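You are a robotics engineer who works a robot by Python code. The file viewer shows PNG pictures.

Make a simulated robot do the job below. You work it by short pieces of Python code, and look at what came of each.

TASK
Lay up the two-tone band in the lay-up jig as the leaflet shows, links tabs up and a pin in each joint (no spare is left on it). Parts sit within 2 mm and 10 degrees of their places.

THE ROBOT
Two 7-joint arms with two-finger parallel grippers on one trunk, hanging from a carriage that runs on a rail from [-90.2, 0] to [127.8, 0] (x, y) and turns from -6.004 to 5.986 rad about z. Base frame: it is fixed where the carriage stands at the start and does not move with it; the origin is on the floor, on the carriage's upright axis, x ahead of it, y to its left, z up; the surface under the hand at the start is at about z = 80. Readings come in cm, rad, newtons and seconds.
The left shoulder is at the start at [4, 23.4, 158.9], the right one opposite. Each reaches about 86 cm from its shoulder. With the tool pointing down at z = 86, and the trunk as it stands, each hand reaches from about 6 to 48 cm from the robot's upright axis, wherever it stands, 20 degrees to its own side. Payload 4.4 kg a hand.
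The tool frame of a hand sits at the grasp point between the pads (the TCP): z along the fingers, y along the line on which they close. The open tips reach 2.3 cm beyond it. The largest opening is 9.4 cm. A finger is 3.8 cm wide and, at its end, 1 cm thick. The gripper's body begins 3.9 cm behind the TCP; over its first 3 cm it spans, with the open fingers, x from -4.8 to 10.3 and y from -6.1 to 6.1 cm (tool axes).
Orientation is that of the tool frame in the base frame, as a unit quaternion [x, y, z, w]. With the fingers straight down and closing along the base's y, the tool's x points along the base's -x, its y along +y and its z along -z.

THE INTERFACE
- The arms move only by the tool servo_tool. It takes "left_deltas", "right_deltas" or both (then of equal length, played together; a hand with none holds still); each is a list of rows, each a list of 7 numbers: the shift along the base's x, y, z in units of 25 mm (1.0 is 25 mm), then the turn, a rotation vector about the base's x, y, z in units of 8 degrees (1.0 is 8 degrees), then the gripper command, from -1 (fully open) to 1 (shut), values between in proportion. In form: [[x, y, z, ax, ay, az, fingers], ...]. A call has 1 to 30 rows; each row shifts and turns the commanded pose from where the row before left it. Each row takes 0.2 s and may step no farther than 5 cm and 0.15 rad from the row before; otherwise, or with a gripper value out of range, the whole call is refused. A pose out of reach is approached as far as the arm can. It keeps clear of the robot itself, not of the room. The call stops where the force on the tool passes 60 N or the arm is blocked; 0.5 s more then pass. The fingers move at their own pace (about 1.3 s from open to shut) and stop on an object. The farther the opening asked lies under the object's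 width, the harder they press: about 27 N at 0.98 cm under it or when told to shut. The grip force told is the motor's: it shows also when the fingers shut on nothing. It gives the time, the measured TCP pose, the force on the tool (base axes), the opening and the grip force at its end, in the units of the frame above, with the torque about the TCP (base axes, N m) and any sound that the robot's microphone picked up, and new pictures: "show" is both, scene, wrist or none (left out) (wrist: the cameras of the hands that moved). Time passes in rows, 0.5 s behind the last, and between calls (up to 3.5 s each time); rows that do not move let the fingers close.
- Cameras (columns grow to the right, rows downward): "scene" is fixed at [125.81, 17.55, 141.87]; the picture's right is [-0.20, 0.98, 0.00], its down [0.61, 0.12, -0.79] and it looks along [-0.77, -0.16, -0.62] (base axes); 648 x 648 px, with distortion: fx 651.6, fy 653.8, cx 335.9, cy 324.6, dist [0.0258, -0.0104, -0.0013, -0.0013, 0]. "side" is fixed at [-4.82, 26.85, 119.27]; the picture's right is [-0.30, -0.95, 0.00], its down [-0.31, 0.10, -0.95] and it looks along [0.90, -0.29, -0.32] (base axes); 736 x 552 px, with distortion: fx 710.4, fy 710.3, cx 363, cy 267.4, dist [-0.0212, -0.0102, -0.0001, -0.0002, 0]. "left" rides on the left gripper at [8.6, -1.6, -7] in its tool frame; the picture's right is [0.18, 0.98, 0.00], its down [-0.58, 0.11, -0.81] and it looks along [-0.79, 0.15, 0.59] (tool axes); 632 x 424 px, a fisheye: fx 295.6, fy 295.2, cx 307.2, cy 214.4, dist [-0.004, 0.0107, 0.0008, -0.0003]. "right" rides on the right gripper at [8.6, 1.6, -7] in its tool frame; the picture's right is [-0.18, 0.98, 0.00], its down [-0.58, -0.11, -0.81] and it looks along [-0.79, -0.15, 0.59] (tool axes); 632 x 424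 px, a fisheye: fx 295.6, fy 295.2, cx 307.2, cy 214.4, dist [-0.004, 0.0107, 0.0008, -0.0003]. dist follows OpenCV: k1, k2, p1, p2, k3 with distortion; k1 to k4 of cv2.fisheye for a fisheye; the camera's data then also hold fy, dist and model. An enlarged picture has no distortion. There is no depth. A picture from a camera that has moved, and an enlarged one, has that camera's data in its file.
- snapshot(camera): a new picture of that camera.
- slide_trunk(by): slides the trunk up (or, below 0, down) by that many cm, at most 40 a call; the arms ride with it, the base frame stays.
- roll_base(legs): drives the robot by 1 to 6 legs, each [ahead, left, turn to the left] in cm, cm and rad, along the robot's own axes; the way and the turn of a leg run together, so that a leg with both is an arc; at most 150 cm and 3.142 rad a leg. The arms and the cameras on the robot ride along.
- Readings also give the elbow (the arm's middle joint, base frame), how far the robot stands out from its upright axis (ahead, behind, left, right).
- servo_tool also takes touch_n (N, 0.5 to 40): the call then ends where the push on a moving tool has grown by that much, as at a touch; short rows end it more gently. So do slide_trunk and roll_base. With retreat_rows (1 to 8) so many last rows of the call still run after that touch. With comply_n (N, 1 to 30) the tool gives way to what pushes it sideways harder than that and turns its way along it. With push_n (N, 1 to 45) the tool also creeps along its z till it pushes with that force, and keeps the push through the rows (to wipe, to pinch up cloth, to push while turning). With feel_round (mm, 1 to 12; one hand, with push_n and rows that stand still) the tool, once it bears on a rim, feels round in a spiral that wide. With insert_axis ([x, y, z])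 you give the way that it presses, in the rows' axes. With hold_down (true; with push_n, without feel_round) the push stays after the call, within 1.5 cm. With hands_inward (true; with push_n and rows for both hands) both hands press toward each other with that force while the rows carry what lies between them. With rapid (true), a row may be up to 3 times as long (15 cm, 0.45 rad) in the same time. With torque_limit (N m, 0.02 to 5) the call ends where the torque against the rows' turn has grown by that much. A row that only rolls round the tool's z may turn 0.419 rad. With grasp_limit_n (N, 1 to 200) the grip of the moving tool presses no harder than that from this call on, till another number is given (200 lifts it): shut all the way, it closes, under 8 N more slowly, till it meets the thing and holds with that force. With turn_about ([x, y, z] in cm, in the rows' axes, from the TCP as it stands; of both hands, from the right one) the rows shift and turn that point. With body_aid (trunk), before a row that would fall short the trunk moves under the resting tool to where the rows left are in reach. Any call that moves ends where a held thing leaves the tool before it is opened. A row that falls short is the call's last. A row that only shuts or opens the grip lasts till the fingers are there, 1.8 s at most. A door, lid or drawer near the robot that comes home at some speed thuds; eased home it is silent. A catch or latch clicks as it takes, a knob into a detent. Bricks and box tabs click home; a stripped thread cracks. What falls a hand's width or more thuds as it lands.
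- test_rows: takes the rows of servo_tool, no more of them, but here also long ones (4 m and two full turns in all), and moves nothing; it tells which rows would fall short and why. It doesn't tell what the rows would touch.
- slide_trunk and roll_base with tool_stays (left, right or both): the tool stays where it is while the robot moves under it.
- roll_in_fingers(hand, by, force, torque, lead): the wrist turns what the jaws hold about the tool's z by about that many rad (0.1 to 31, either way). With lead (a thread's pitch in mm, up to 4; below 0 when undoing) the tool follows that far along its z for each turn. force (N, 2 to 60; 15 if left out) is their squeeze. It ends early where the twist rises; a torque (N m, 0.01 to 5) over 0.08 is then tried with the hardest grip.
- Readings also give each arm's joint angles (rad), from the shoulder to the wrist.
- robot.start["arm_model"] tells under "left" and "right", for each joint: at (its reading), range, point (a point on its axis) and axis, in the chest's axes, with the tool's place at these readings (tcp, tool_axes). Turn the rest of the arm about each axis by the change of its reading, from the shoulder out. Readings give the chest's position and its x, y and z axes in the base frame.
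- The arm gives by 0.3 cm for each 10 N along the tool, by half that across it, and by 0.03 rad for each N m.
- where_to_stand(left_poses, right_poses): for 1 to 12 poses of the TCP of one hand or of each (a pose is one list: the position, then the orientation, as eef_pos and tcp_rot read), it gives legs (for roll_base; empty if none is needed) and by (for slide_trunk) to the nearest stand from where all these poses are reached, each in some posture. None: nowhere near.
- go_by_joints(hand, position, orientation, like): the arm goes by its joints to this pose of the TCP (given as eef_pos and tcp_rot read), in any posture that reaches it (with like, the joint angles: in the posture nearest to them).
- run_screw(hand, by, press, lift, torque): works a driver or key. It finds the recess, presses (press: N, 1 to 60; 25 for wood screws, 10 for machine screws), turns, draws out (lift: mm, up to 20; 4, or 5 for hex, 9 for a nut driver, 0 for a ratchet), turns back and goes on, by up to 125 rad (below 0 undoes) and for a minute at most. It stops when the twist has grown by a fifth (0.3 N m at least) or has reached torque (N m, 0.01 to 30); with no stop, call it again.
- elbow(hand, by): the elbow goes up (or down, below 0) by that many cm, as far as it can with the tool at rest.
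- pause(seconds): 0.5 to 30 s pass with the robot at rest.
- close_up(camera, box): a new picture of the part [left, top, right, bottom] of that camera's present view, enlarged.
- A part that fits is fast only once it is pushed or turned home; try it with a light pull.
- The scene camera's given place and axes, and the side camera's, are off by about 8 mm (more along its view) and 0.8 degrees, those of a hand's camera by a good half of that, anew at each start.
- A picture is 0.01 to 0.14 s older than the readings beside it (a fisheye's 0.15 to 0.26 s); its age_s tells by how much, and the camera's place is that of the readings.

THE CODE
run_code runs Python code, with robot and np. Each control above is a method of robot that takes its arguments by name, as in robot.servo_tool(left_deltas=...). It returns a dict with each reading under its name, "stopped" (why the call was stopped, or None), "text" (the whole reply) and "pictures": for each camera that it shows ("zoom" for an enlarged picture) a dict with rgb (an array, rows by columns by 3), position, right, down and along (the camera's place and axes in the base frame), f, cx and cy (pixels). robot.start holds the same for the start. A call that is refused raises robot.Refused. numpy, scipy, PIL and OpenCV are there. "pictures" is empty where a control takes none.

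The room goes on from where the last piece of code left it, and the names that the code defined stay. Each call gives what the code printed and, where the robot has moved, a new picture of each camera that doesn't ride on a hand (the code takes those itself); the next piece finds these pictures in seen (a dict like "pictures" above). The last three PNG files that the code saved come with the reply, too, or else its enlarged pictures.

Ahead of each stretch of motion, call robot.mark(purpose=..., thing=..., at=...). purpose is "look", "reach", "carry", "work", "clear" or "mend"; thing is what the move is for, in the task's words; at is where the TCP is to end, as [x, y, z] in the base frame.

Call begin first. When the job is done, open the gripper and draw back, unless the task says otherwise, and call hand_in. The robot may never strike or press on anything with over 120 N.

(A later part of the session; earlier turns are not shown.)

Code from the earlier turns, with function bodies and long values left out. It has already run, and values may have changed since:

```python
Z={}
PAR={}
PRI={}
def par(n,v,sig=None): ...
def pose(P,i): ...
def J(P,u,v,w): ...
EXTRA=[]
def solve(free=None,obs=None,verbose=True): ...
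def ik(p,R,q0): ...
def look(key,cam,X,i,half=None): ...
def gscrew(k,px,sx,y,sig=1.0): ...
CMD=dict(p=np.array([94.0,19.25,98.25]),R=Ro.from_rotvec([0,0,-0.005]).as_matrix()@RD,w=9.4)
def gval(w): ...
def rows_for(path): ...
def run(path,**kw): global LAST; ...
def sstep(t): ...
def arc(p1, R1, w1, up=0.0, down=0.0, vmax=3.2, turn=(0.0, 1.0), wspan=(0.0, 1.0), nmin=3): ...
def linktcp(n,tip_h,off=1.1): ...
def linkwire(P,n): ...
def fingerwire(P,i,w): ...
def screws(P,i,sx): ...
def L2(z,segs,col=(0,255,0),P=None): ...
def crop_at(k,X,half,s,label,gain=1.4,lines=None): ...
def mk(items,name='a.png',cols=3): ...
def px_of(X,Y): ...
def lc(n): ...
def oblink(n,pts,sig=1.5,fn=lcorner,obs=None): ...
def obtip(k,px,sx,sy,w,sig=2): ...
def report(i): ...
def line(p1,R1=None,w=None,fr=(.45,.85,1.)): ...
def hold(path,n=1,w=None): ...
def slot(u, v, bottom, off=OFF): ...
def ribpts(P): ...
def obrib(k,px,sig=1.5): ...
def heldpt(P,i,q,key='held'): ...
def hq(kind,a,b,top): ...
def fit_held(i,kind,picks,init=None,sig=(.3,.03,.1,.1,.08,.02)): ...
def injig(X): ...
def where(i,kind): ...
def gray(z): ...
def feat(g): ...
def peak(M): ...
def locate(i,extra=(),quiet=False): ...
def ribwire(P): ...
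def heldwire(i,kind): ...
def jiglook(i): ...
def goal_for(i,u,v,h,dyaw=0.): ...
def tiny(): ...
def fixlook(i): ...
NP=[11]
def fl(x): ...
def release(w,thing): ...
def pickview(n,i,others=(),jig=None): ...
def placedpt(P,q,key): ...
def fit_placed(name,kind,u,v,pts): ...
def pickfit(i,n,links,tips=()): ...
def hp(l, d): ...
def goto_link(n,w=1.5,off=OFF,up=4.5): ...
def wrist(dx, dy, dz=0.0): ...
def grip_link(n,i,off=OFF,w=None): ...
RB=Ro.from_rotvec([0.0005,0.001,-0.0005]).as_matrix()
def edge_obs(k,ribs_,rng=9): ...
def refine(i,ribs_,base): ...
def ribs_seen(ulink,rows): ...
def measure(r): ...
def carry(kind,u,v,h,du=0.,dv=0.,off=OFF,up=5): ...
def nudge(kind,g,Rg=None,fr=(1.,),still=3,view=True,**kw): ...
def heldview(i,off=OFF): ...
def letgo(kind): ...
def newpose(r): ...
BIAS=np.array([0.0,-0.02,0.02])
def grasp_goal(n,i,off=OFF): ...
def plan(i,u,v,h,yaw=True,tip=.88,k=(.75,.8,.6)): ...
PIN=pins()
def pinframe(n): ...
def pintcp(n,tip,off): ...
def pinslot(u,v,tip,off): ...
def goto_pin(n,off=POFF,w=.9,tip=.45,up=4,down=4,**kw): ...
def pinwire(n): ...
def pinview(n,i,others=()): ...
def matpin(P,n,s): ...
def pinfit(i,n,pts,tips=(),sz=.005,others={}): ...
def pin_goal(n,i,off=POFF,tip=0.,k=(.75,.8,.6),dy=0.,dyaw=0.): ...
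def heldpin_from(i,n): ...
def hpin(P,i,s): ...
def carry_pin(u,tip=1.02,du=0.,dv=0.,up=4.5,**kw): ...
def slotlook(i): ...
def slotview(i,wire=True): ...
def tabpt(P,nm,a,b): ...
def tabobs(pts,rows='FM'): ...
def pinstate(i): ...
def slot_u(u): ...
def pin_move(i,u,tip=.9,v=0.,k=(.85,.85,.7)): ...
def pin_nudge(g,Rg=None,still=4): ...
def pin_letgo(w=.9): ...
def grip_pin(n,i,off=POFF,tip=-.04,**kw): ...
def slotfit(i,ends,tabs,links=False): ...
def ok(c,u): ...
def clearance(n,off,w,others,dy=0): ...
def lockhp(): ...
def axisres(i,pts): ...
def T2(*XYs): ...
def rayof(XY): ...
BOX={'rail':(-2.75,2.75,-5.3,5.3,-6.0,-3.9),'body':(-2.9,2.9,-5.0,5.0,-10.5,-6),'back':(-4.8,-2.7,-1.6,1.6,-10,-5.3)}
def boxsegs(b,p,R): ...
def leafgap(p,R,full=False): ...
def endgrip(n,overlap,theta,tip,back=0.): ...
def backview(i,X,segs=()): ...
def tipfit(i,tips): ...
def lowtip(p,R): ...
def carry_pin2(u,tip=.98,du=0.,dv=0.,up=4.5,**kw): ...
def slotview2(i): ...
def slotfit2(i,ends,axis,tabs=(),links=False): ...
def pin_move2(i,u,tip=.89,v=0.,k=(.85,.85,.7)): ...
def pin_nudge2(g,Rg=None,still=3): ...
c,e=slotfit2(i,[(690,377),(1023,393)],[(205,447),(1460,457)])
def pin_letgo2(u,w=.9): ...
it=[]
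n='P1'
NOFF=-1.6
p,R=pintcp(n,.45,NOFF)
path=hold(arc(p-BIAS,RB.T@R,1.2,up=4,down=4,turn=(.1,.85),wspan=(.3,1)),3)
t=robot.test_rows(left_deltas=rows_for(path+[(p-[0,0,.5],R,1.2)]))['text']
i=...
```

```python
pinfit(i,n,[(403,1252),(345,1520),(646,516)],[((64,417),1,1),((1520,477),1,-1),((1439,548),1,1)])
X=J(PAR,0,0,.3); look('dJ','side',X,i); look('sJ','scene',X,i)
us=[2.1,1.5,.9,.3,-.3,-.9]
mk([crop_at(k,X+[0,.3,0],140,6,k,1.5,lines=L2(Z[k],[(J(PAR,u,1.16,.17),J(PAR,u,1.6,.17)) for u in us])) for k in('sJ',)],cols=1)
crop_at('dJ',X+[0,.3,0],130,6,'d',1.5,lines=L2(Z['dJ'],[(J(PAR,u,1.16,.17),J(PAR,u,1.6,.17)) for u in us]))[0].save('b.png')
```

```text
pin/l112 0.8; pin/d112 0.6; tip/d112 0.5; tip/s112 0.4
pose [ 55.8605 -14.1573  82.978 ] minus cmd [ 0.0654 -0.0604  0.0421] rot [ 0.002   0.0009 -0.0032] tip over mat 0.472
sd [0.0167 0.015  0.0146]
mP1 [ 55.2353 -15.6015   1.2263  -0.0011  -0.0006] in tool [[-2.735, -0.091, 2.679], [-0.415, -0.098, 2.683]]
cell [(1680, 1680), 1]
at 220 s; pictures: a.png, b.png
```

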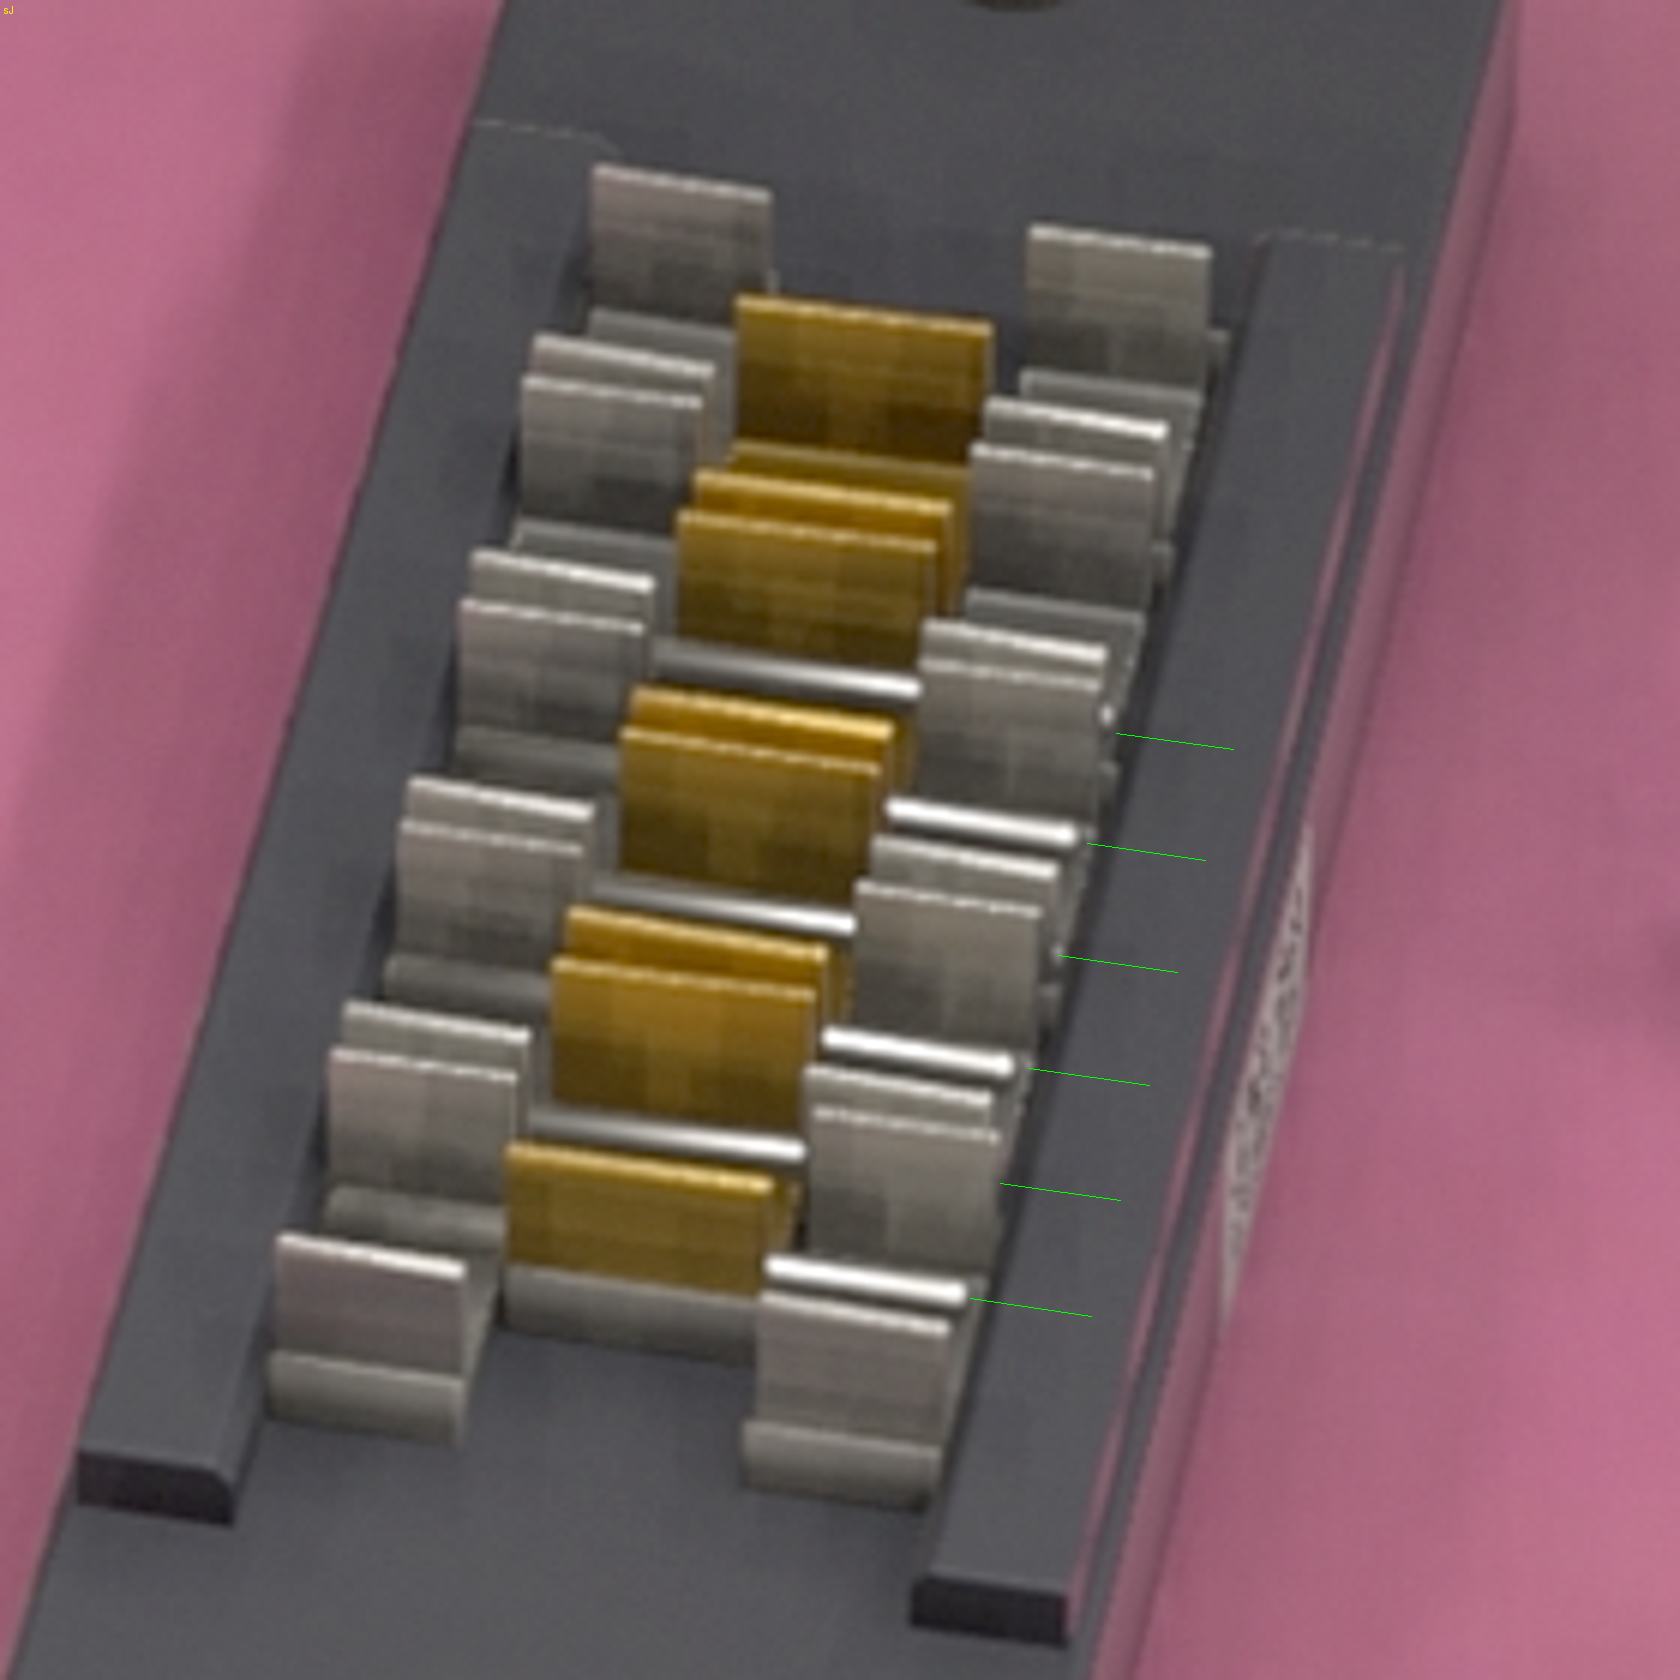

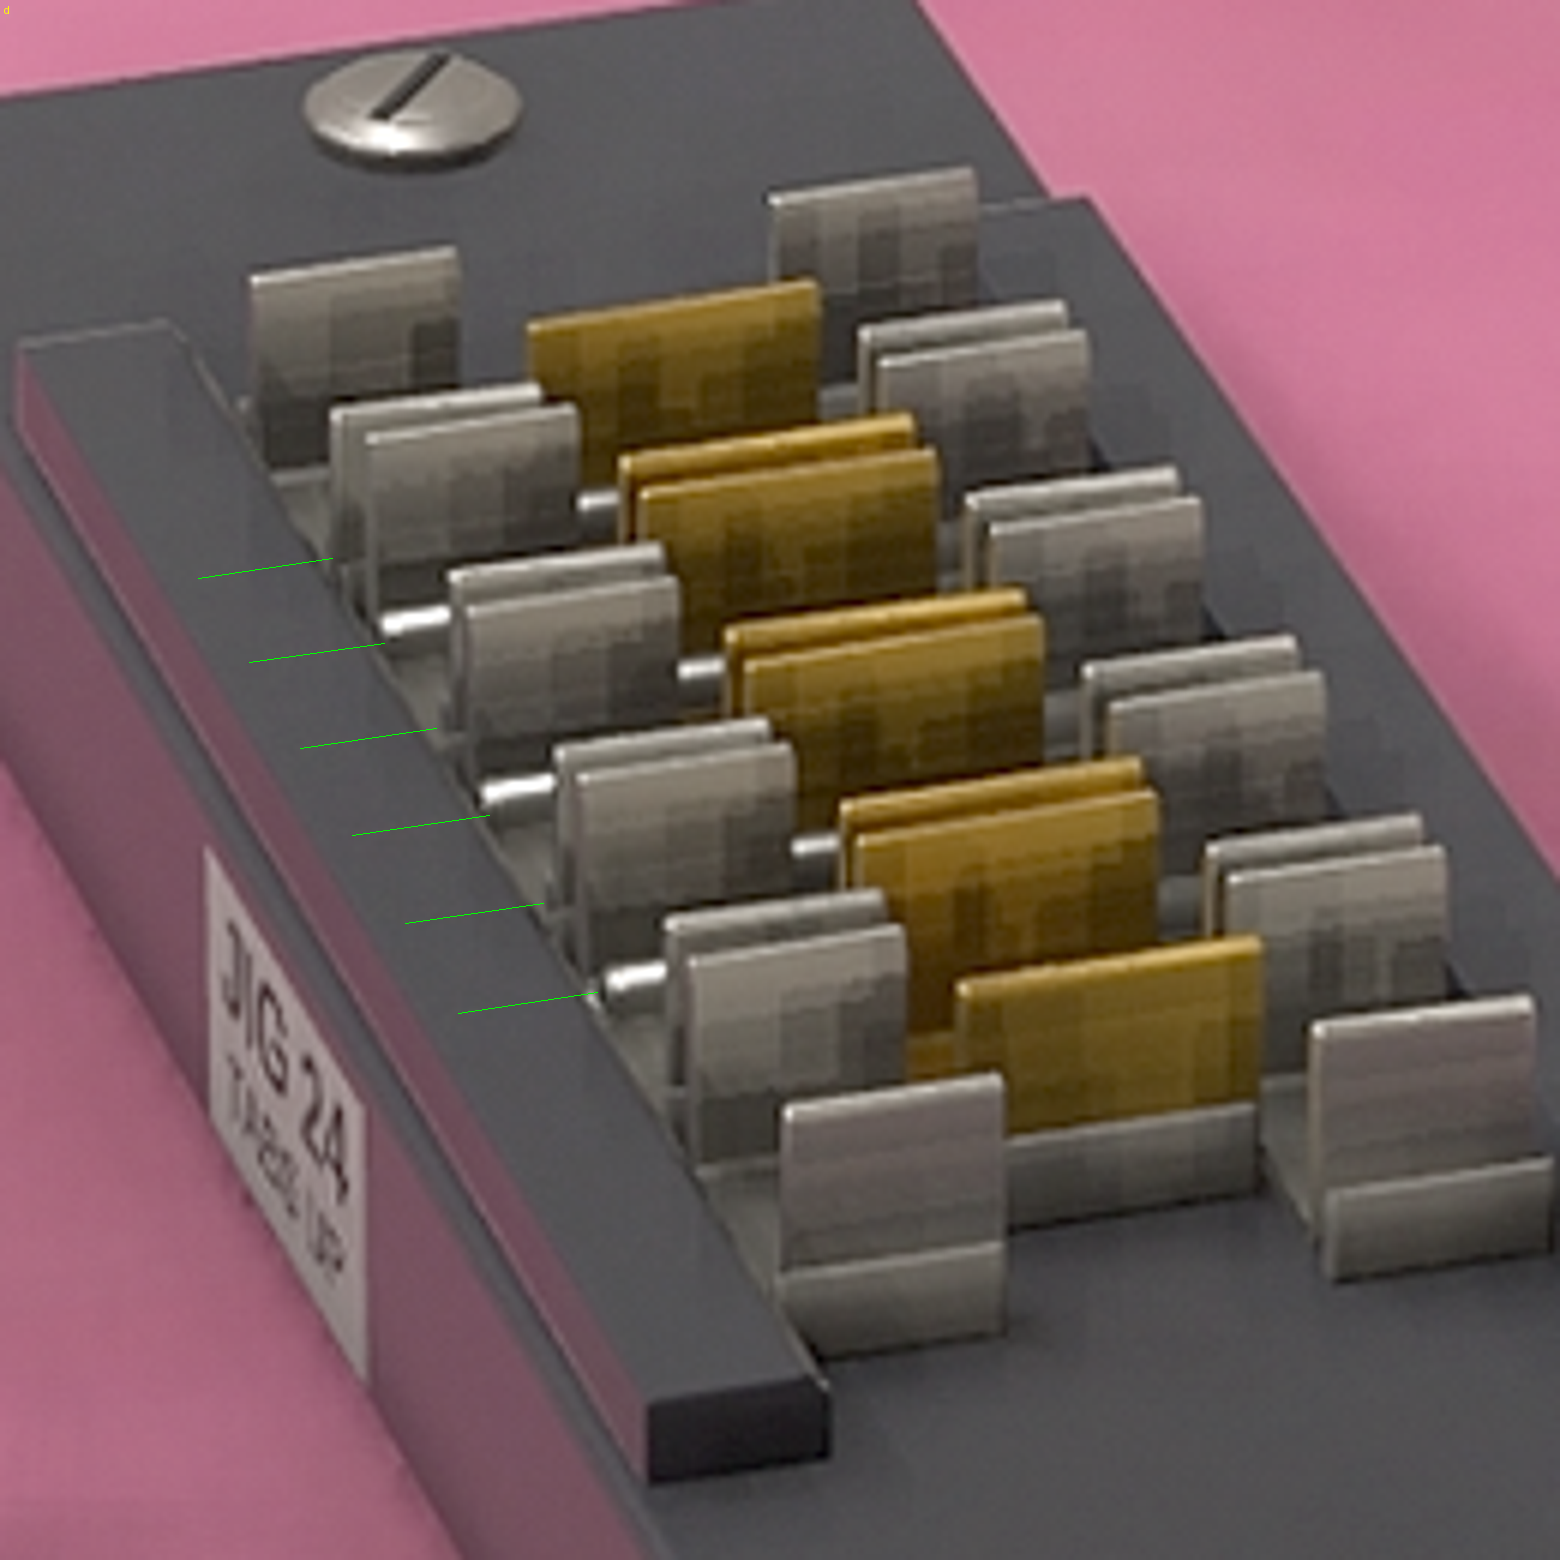

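```python
r=grip_pin(n,i,off=NOFF,tip=0.); i=newpose(r); backview(i,PIN[n][1])
```

```text
final approach [-0.0686  0.0537 -0.4633]
t 221.7 cmd [ 55.73 -14.04  82.47] read-cmd [ 0.04 -0.21 -0.04] [ 0.001  0.001 -0.004] w 0.09 gf 26.6 F [0.1, 0.1, 3.0] chest [40.64, -0.01, 145.15] elb [57.78, 16.26, 110.59]  
mean F [0.27, 0.71, 2.77]
cell [(840, 840), 2]
at 222 s; pictures: scene, side, a.png
```

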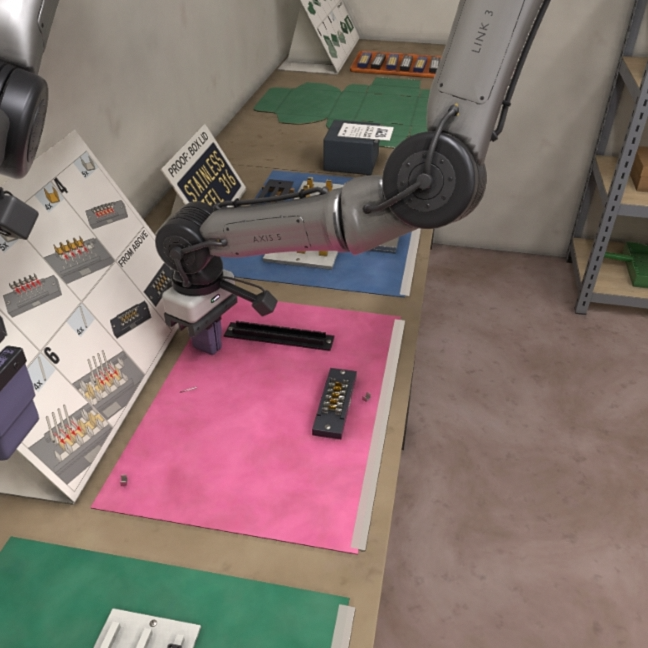

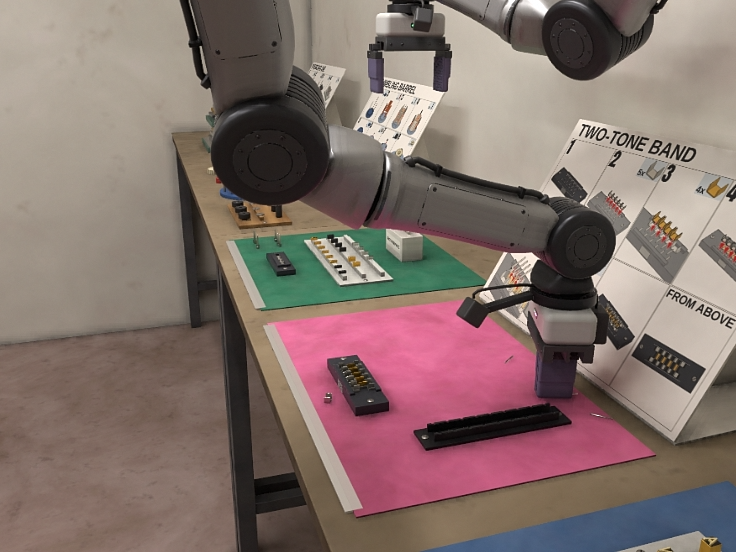

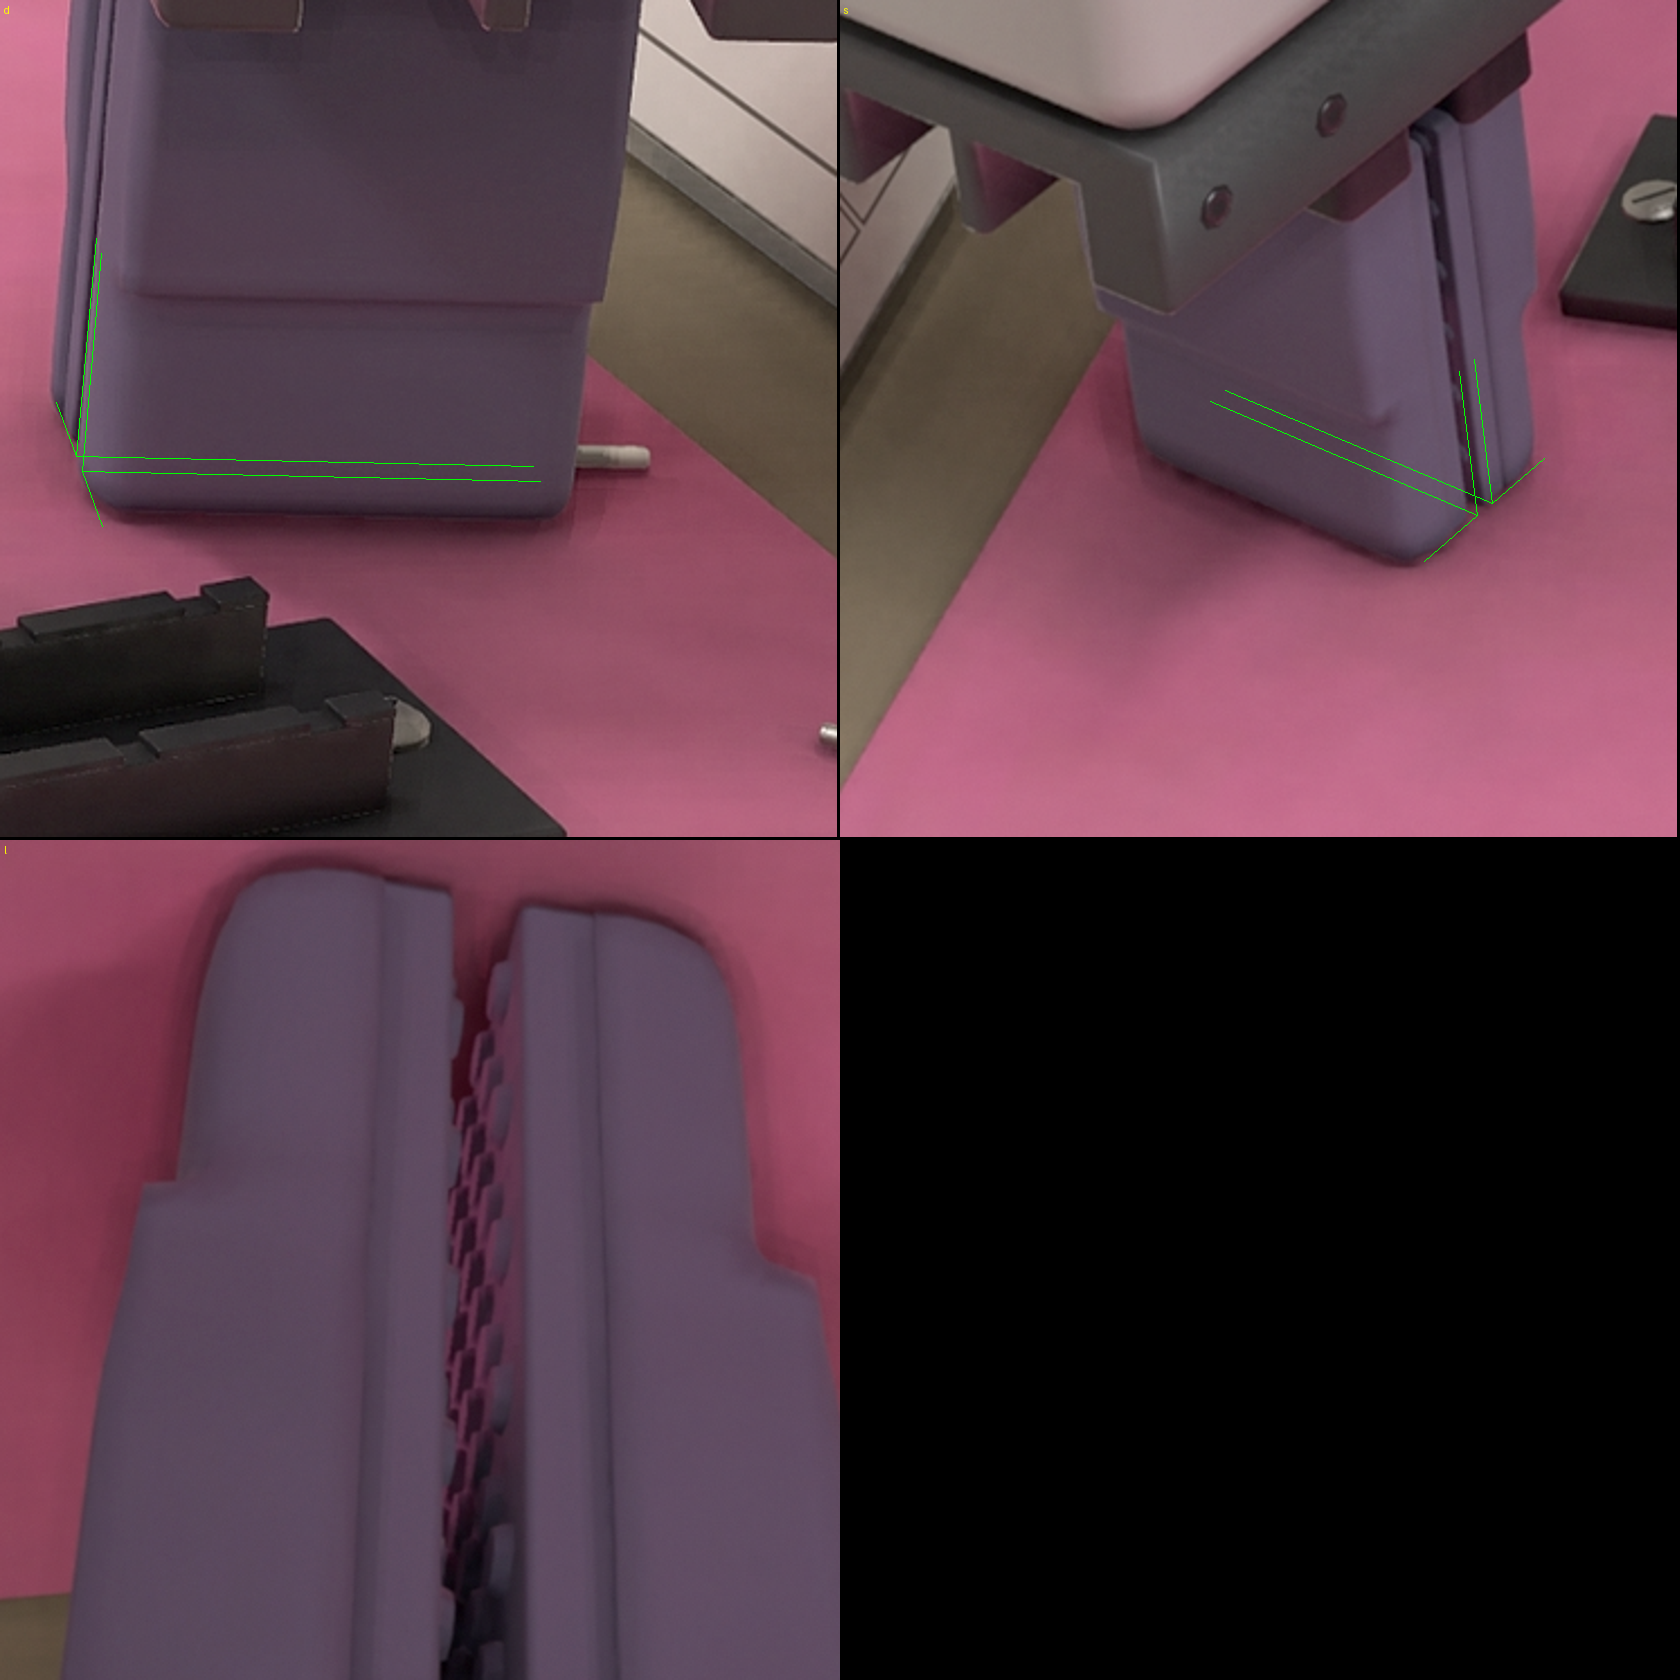

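```python
tipfit(i,[((76,452),1,1),((1485,507),1,-1),((1469,519),1,1)])
par('hp',[-1.55,-.01,2.2,0,0],np.array([.2,.012,.1,.006,.02])); k,px=px_of(650,457)
EXTRA.append(axisres(i,[(580,456)])); SD=solve(['hp'],[(k,px,lambda P:hpin(P,i,-1),.6,'pin')]); EXTRA.clear(); print(PAR['hp'],SD['hp'])
PRI['hp']=(PAR['hp'].copy(),np.array([.03,.012,.03,.006,.015]))
i=carry_pin2(slot_u(-1.5),tip=.94,du=-.12,dv=.05)
def slotview3(i):
    X=hpin(PAR,i,-.6); look('d%d'%i,'side',X+[0,0,1.],i); look('s%d'%i,'scene',X+[0,0,1],i); mk([crop_at(k+str(i),X,70,6,k,1.6) for k in'ds'],cols=2)
slotview3(i)
```

```text
tip/d113 0.5; tip/s113 0.5
pose [ 55.8022 -14.113   82.4917] minus cmd [ 0.0756 -0.0698  0.0191] rot [ 0.0004  0.0009 -0.0039] tip over mat -0.014
[0.0196 0.0157 0.0158]
pin/d113 0.1
[-1.5968 -0.0098  2.1672 -0.0002  0.0035] [0.0116 0.012  0.0183 0.006  0.0168]
t 224.7 cmd [62.24  8.24 84.61] read-cmd [ 0.   -0.19 -0.01] [ 0.001 -0.002 -0.003] w 0.06 gf 27.1 F [0.7, 0.2, 0.6] chest [40.63, -0.01, 145.15] elb [58.76, 37.92, 113.69]  
cell [(840, 840), 2]
at 225 s; pictures: scene, side, a.png
```

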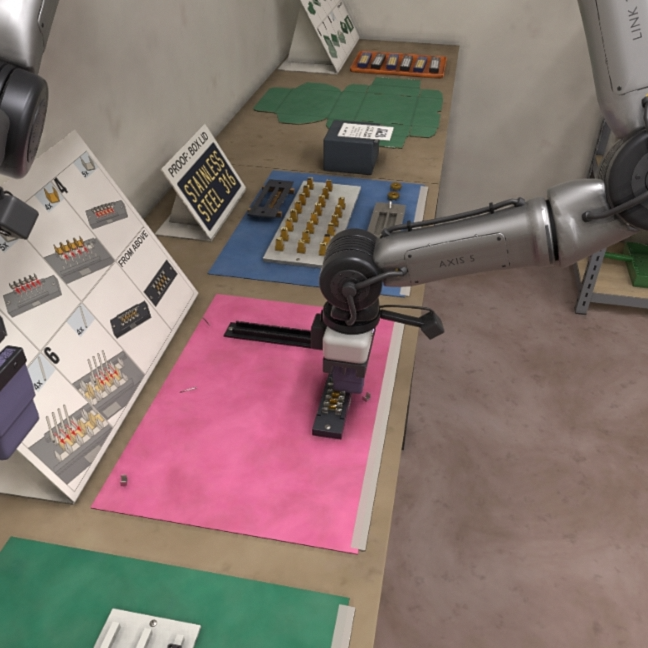

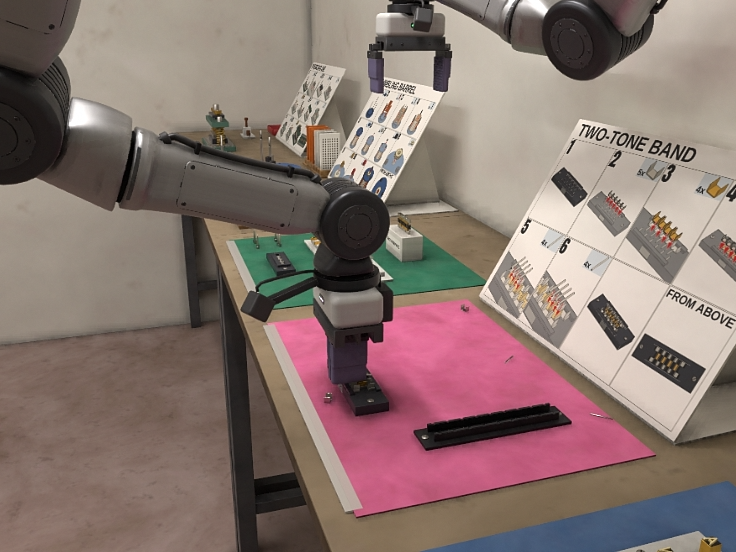

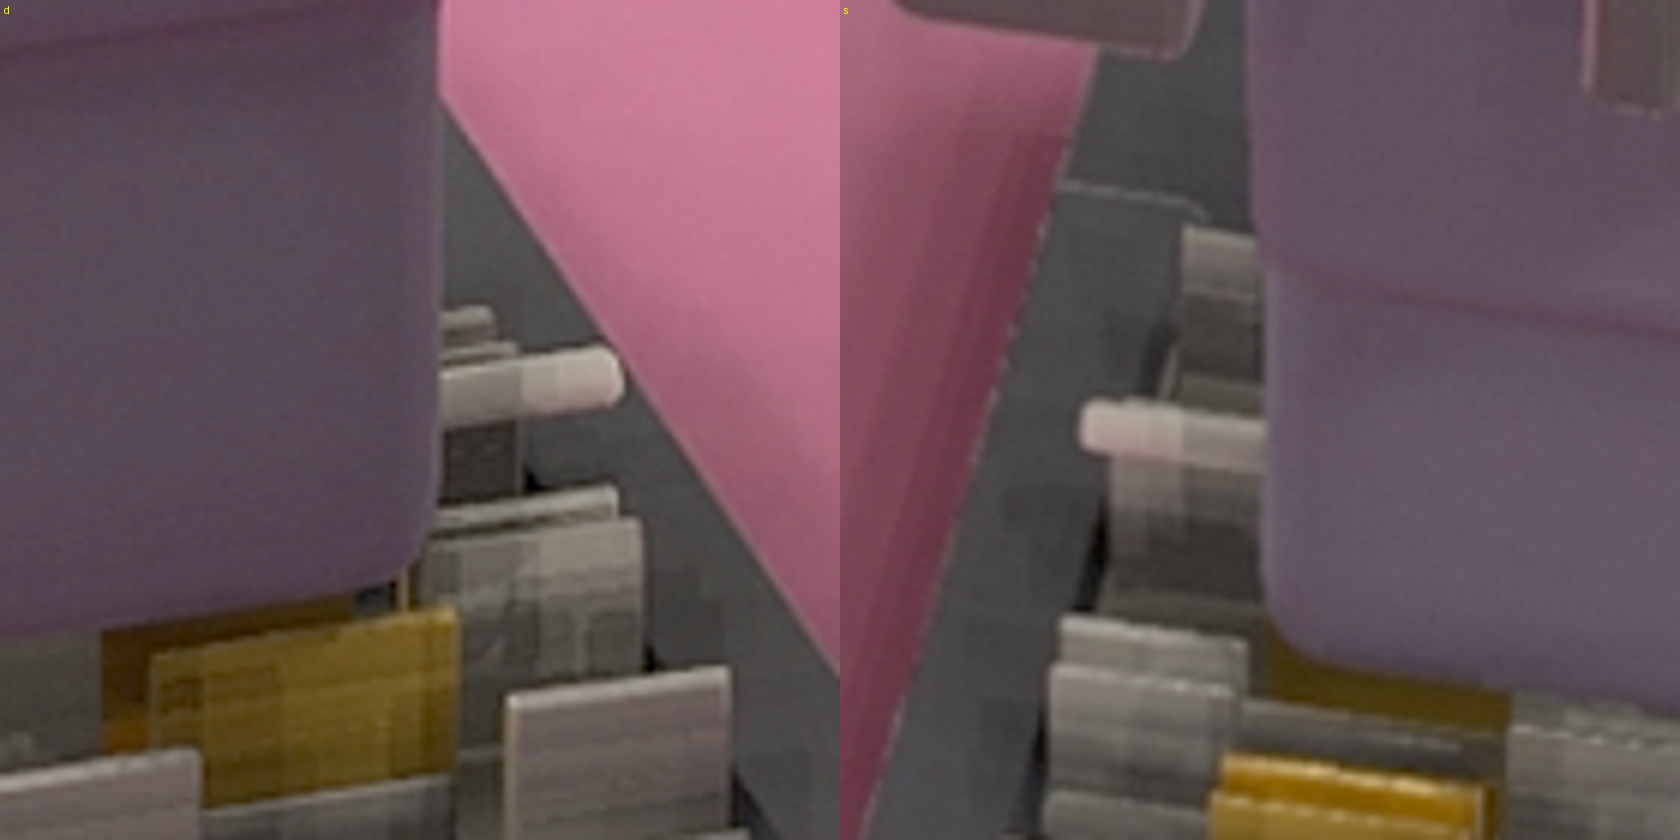

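```python
c,e=slotfit2(i,[(619,376),(1082,424)],[(448,398),(1258,446)]); print(slot_u(-1.5))
if ok(c,-1.5): i=pin_letgo2(-1.5)
else: tiny()
```

```text
pin/d114 0.1; pin/s114 0.2
pose [62.3637  8.0406 84.6285] minus cmd [ 0.125  -0.1996  0.0165] rot [ 0.0005 -0.002  -0.0031] tip over mat 2.123
hp [-1.6143 -0.0076  2.1685 -0.0008 -0.0035] low tip 0.936
pin centre [-1.476 -0.147  1.068] ends [-1.477 -1.307  1.064] [-1.474  1.013  1.072] tip h 0.936
-1.4853523047901613
at 225 s; pictures: a.png
```

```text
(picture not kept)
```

```python
g=pin_move2(i,slot_u(-1.5),tip=.9,k=(.85,.9,.7)); r=run(hold(line(g,fr=(1.,)),3)); i=newpose(r); PAR['dp_%d'%i]=PAR['dp_%d'%(i-1)].copy(); slotview3(i)
```

```text
move [-0.006   0.1352 -0.0315]
t 225.6 cmd [62.23  8.38 84.58] read-cmd [ 0.04 -0.07 -0.11] [ 0.001 -0.002 -0.003] w 0.06 gf 26.9 F [0.3, -0.2, 0.4] chest [40.63, -0.01, 145.15] elb [59.15, 38.12, 113.39]  
cell [(840, 840), 2]
at 226 s; pictures: scene, side, a.png
```

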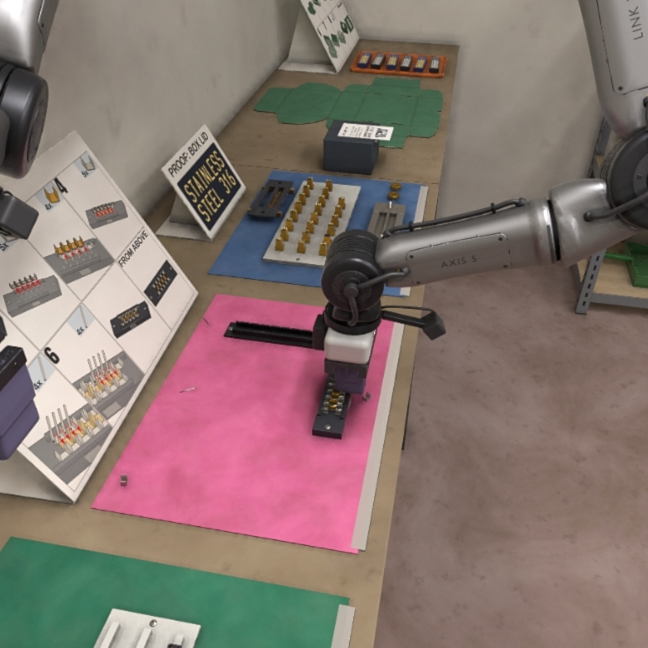

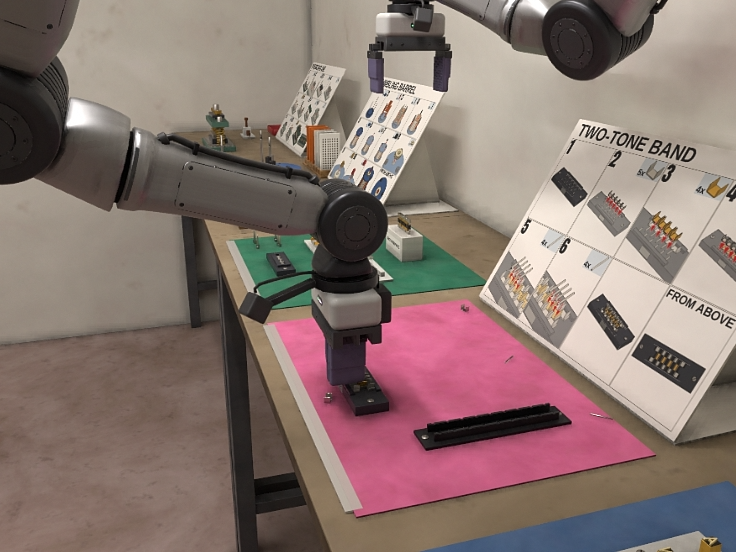

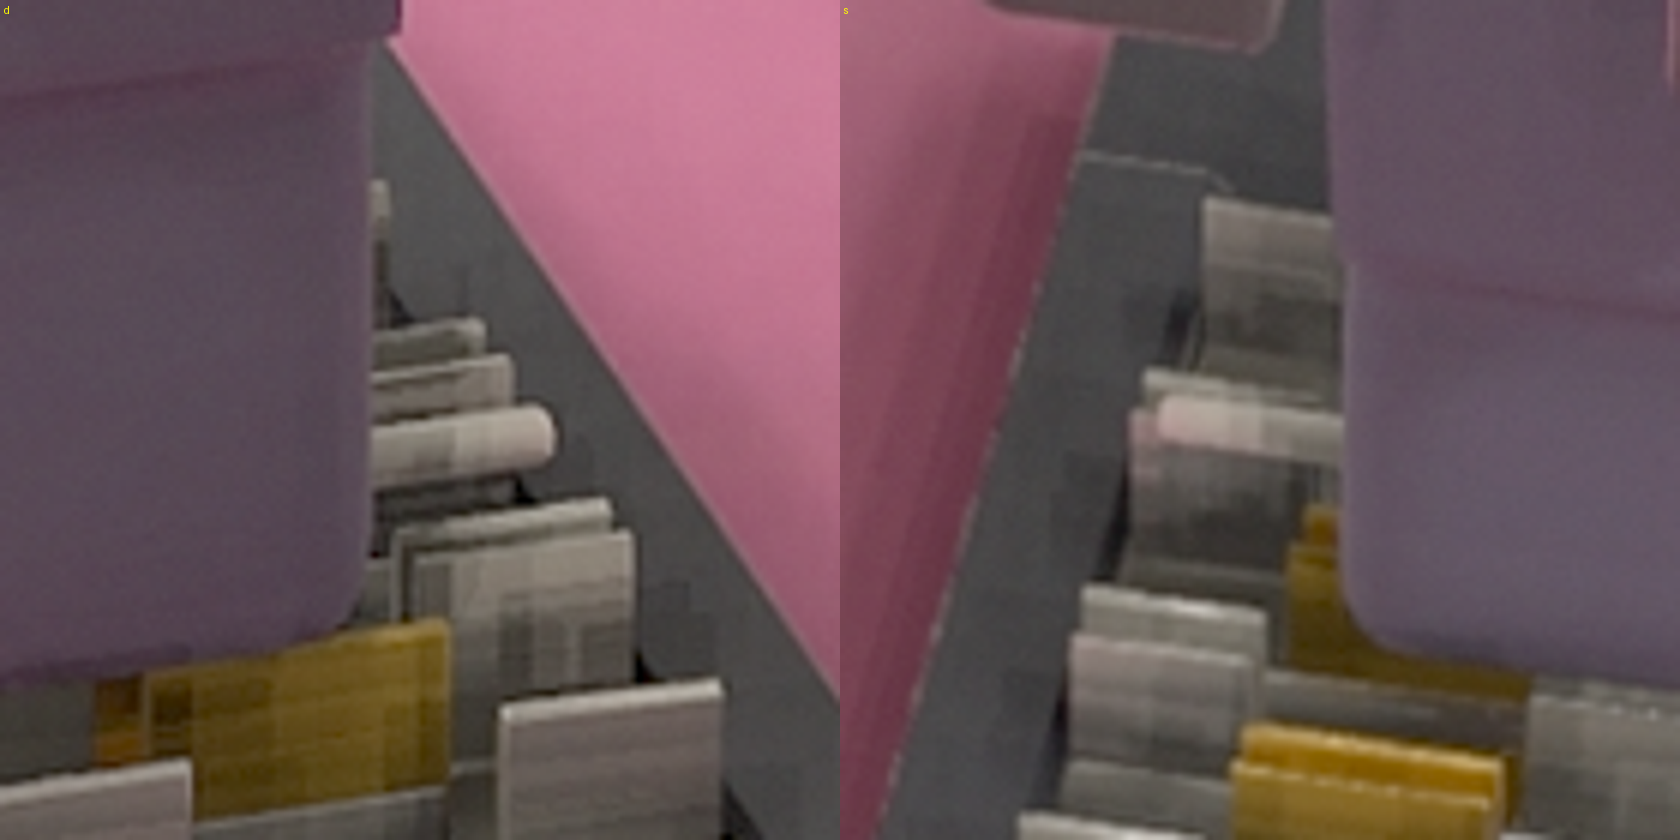

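```python
lockhp(); c,e=slotfit2(i,[(551,433),(1160,418)],[(380,457),(1335,440)])
if ok(c,-1.5) and lowtip(*pose(PAR,i))>.83: i=pin_letgo2(-1.5)
else: tiny()
```

```text
pin/d115 0.0; pin/s115 0.1
pose [62.3335  8.2476 84.5278] minus cmd [ 0.1008 -0.1278 -0.0528] rot [ 0.0007 -0.002  -0.0031] tip over mat 2.022
hp [-1.6157 -0.0072  2.1709 -0.001  -0.0065] low tip 0.835
pin centre [-1.506  0.059  0.964] ends [-1.507 -1.101  0.957] [-1.504  1.219  0.972] tip h 0.836
t 226.4 cmd [62.23  8.38 84.58] read-cmd [ 0.04 -0.07 -0.11] [ 0.001 -0.002 -0.003] w 0.92 gf 0.1 F [0.6, -0.1, 0.6] chest [40.63, -0.01, 145.15] elb [59.15, 38.12, 113.39]  
cell [(840, 840), 2]
at 226 s; pictures: scene, side, a.png
```

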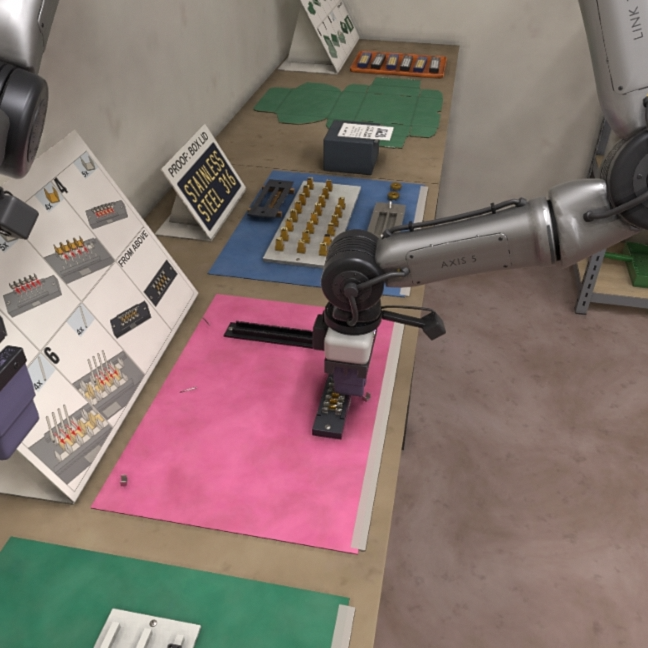

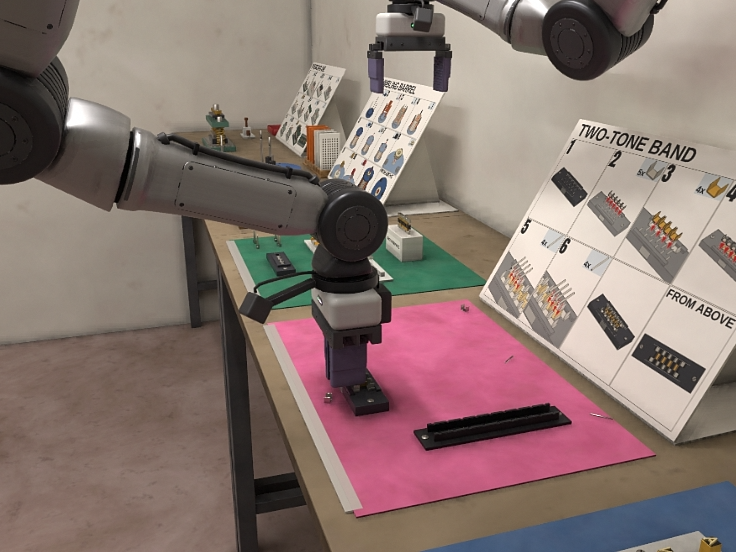

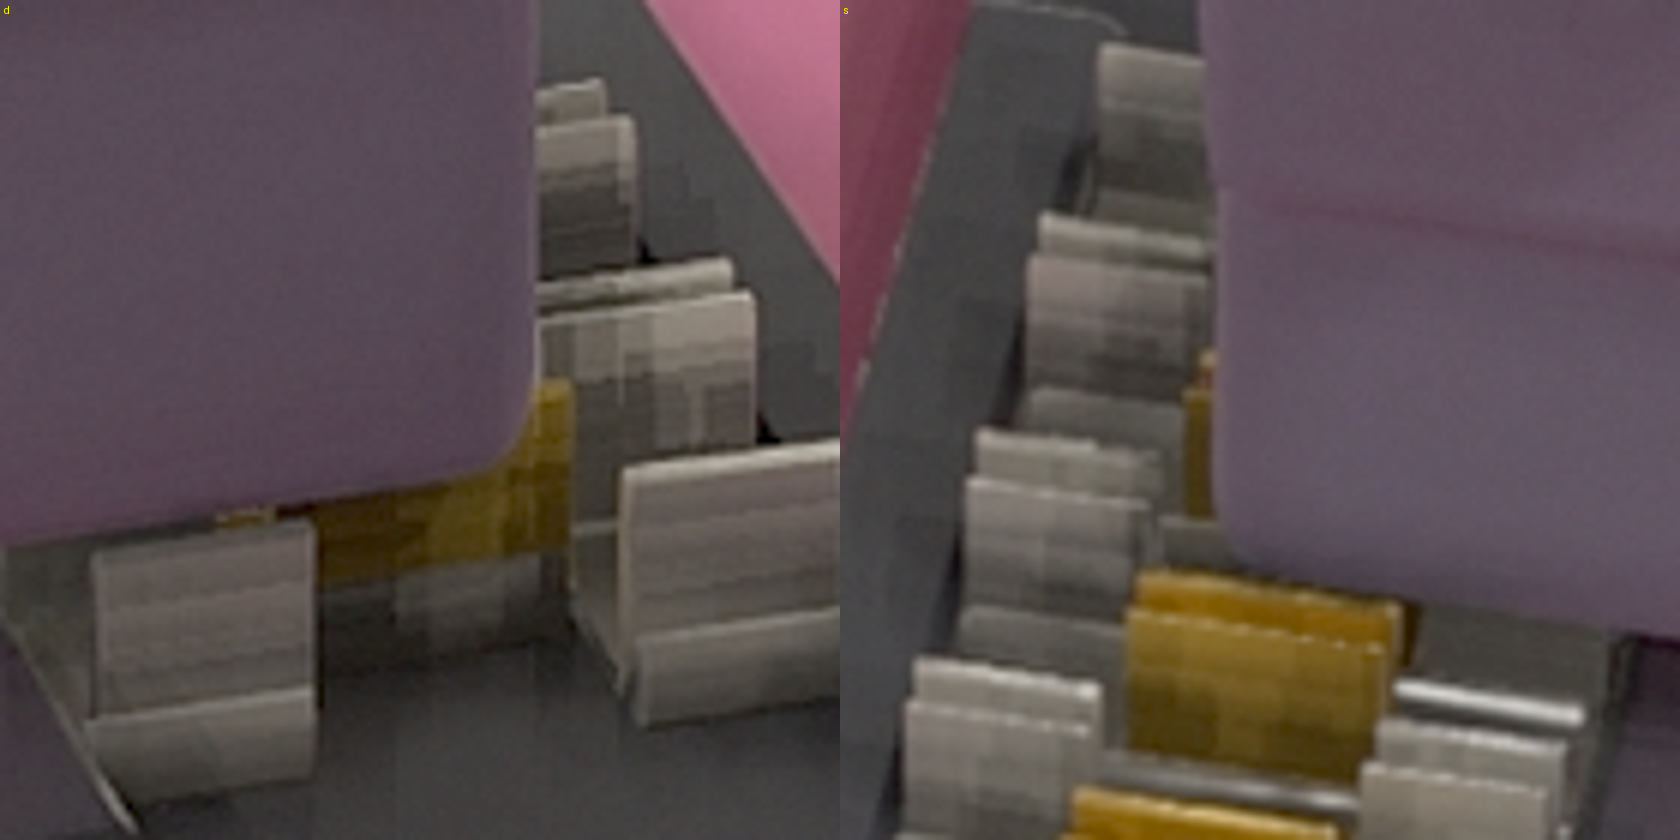

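```python
BOX['back']=(-4.8,-2.7,-1.8,1.8,-10,-4.5)
n='P7'; p,R=pintcp(n,.45,1.5); path=hold(arc(p-BIAS,RB.T@R,.9,up=4,down=4,turn=(.1,.85),wspan=(.3,1)),3)
t=robot.test_rows(left_deltas=rows_for(path+[(p-[0,0,.5],R,.9)]))['text']; print(t,'leaflet gap',min(leafgap(q,Q) for q,Q,w in path+[(p-[0,0,.5],R,.9)]),min(leafgap(q,Q,True) for q,Q,w in path+[(p-[0,0,.5],R,.9)]), [np.round(q-CMD['p'],2) for q,Q,w in path[:2]])
if 'every row' in t:
    i=goto_pin(n,off=1.5); pinview(n,i)
```

```text
every row is in reach leaflet gap 1.7435291767970016 0.6352774914414802 [array([ 0.02, -0.12,  0.48]), array([ 0.19, -1.17,  1.33])]
t 229.5 cmd [ 65.97 -14.76  82.94] read-cmd [0.01 0.05 0.01] [ 0.006  0.003 -0.002] w 0.92 gf 0.0 F [0.1, 0.7, 0.4] chest [40.63, -0.01, 145.13] elb [58.15, 14.85, 111.23]  
cell [(560, 560), 3]
at 230 s; pictures: scene, side, a.png
```

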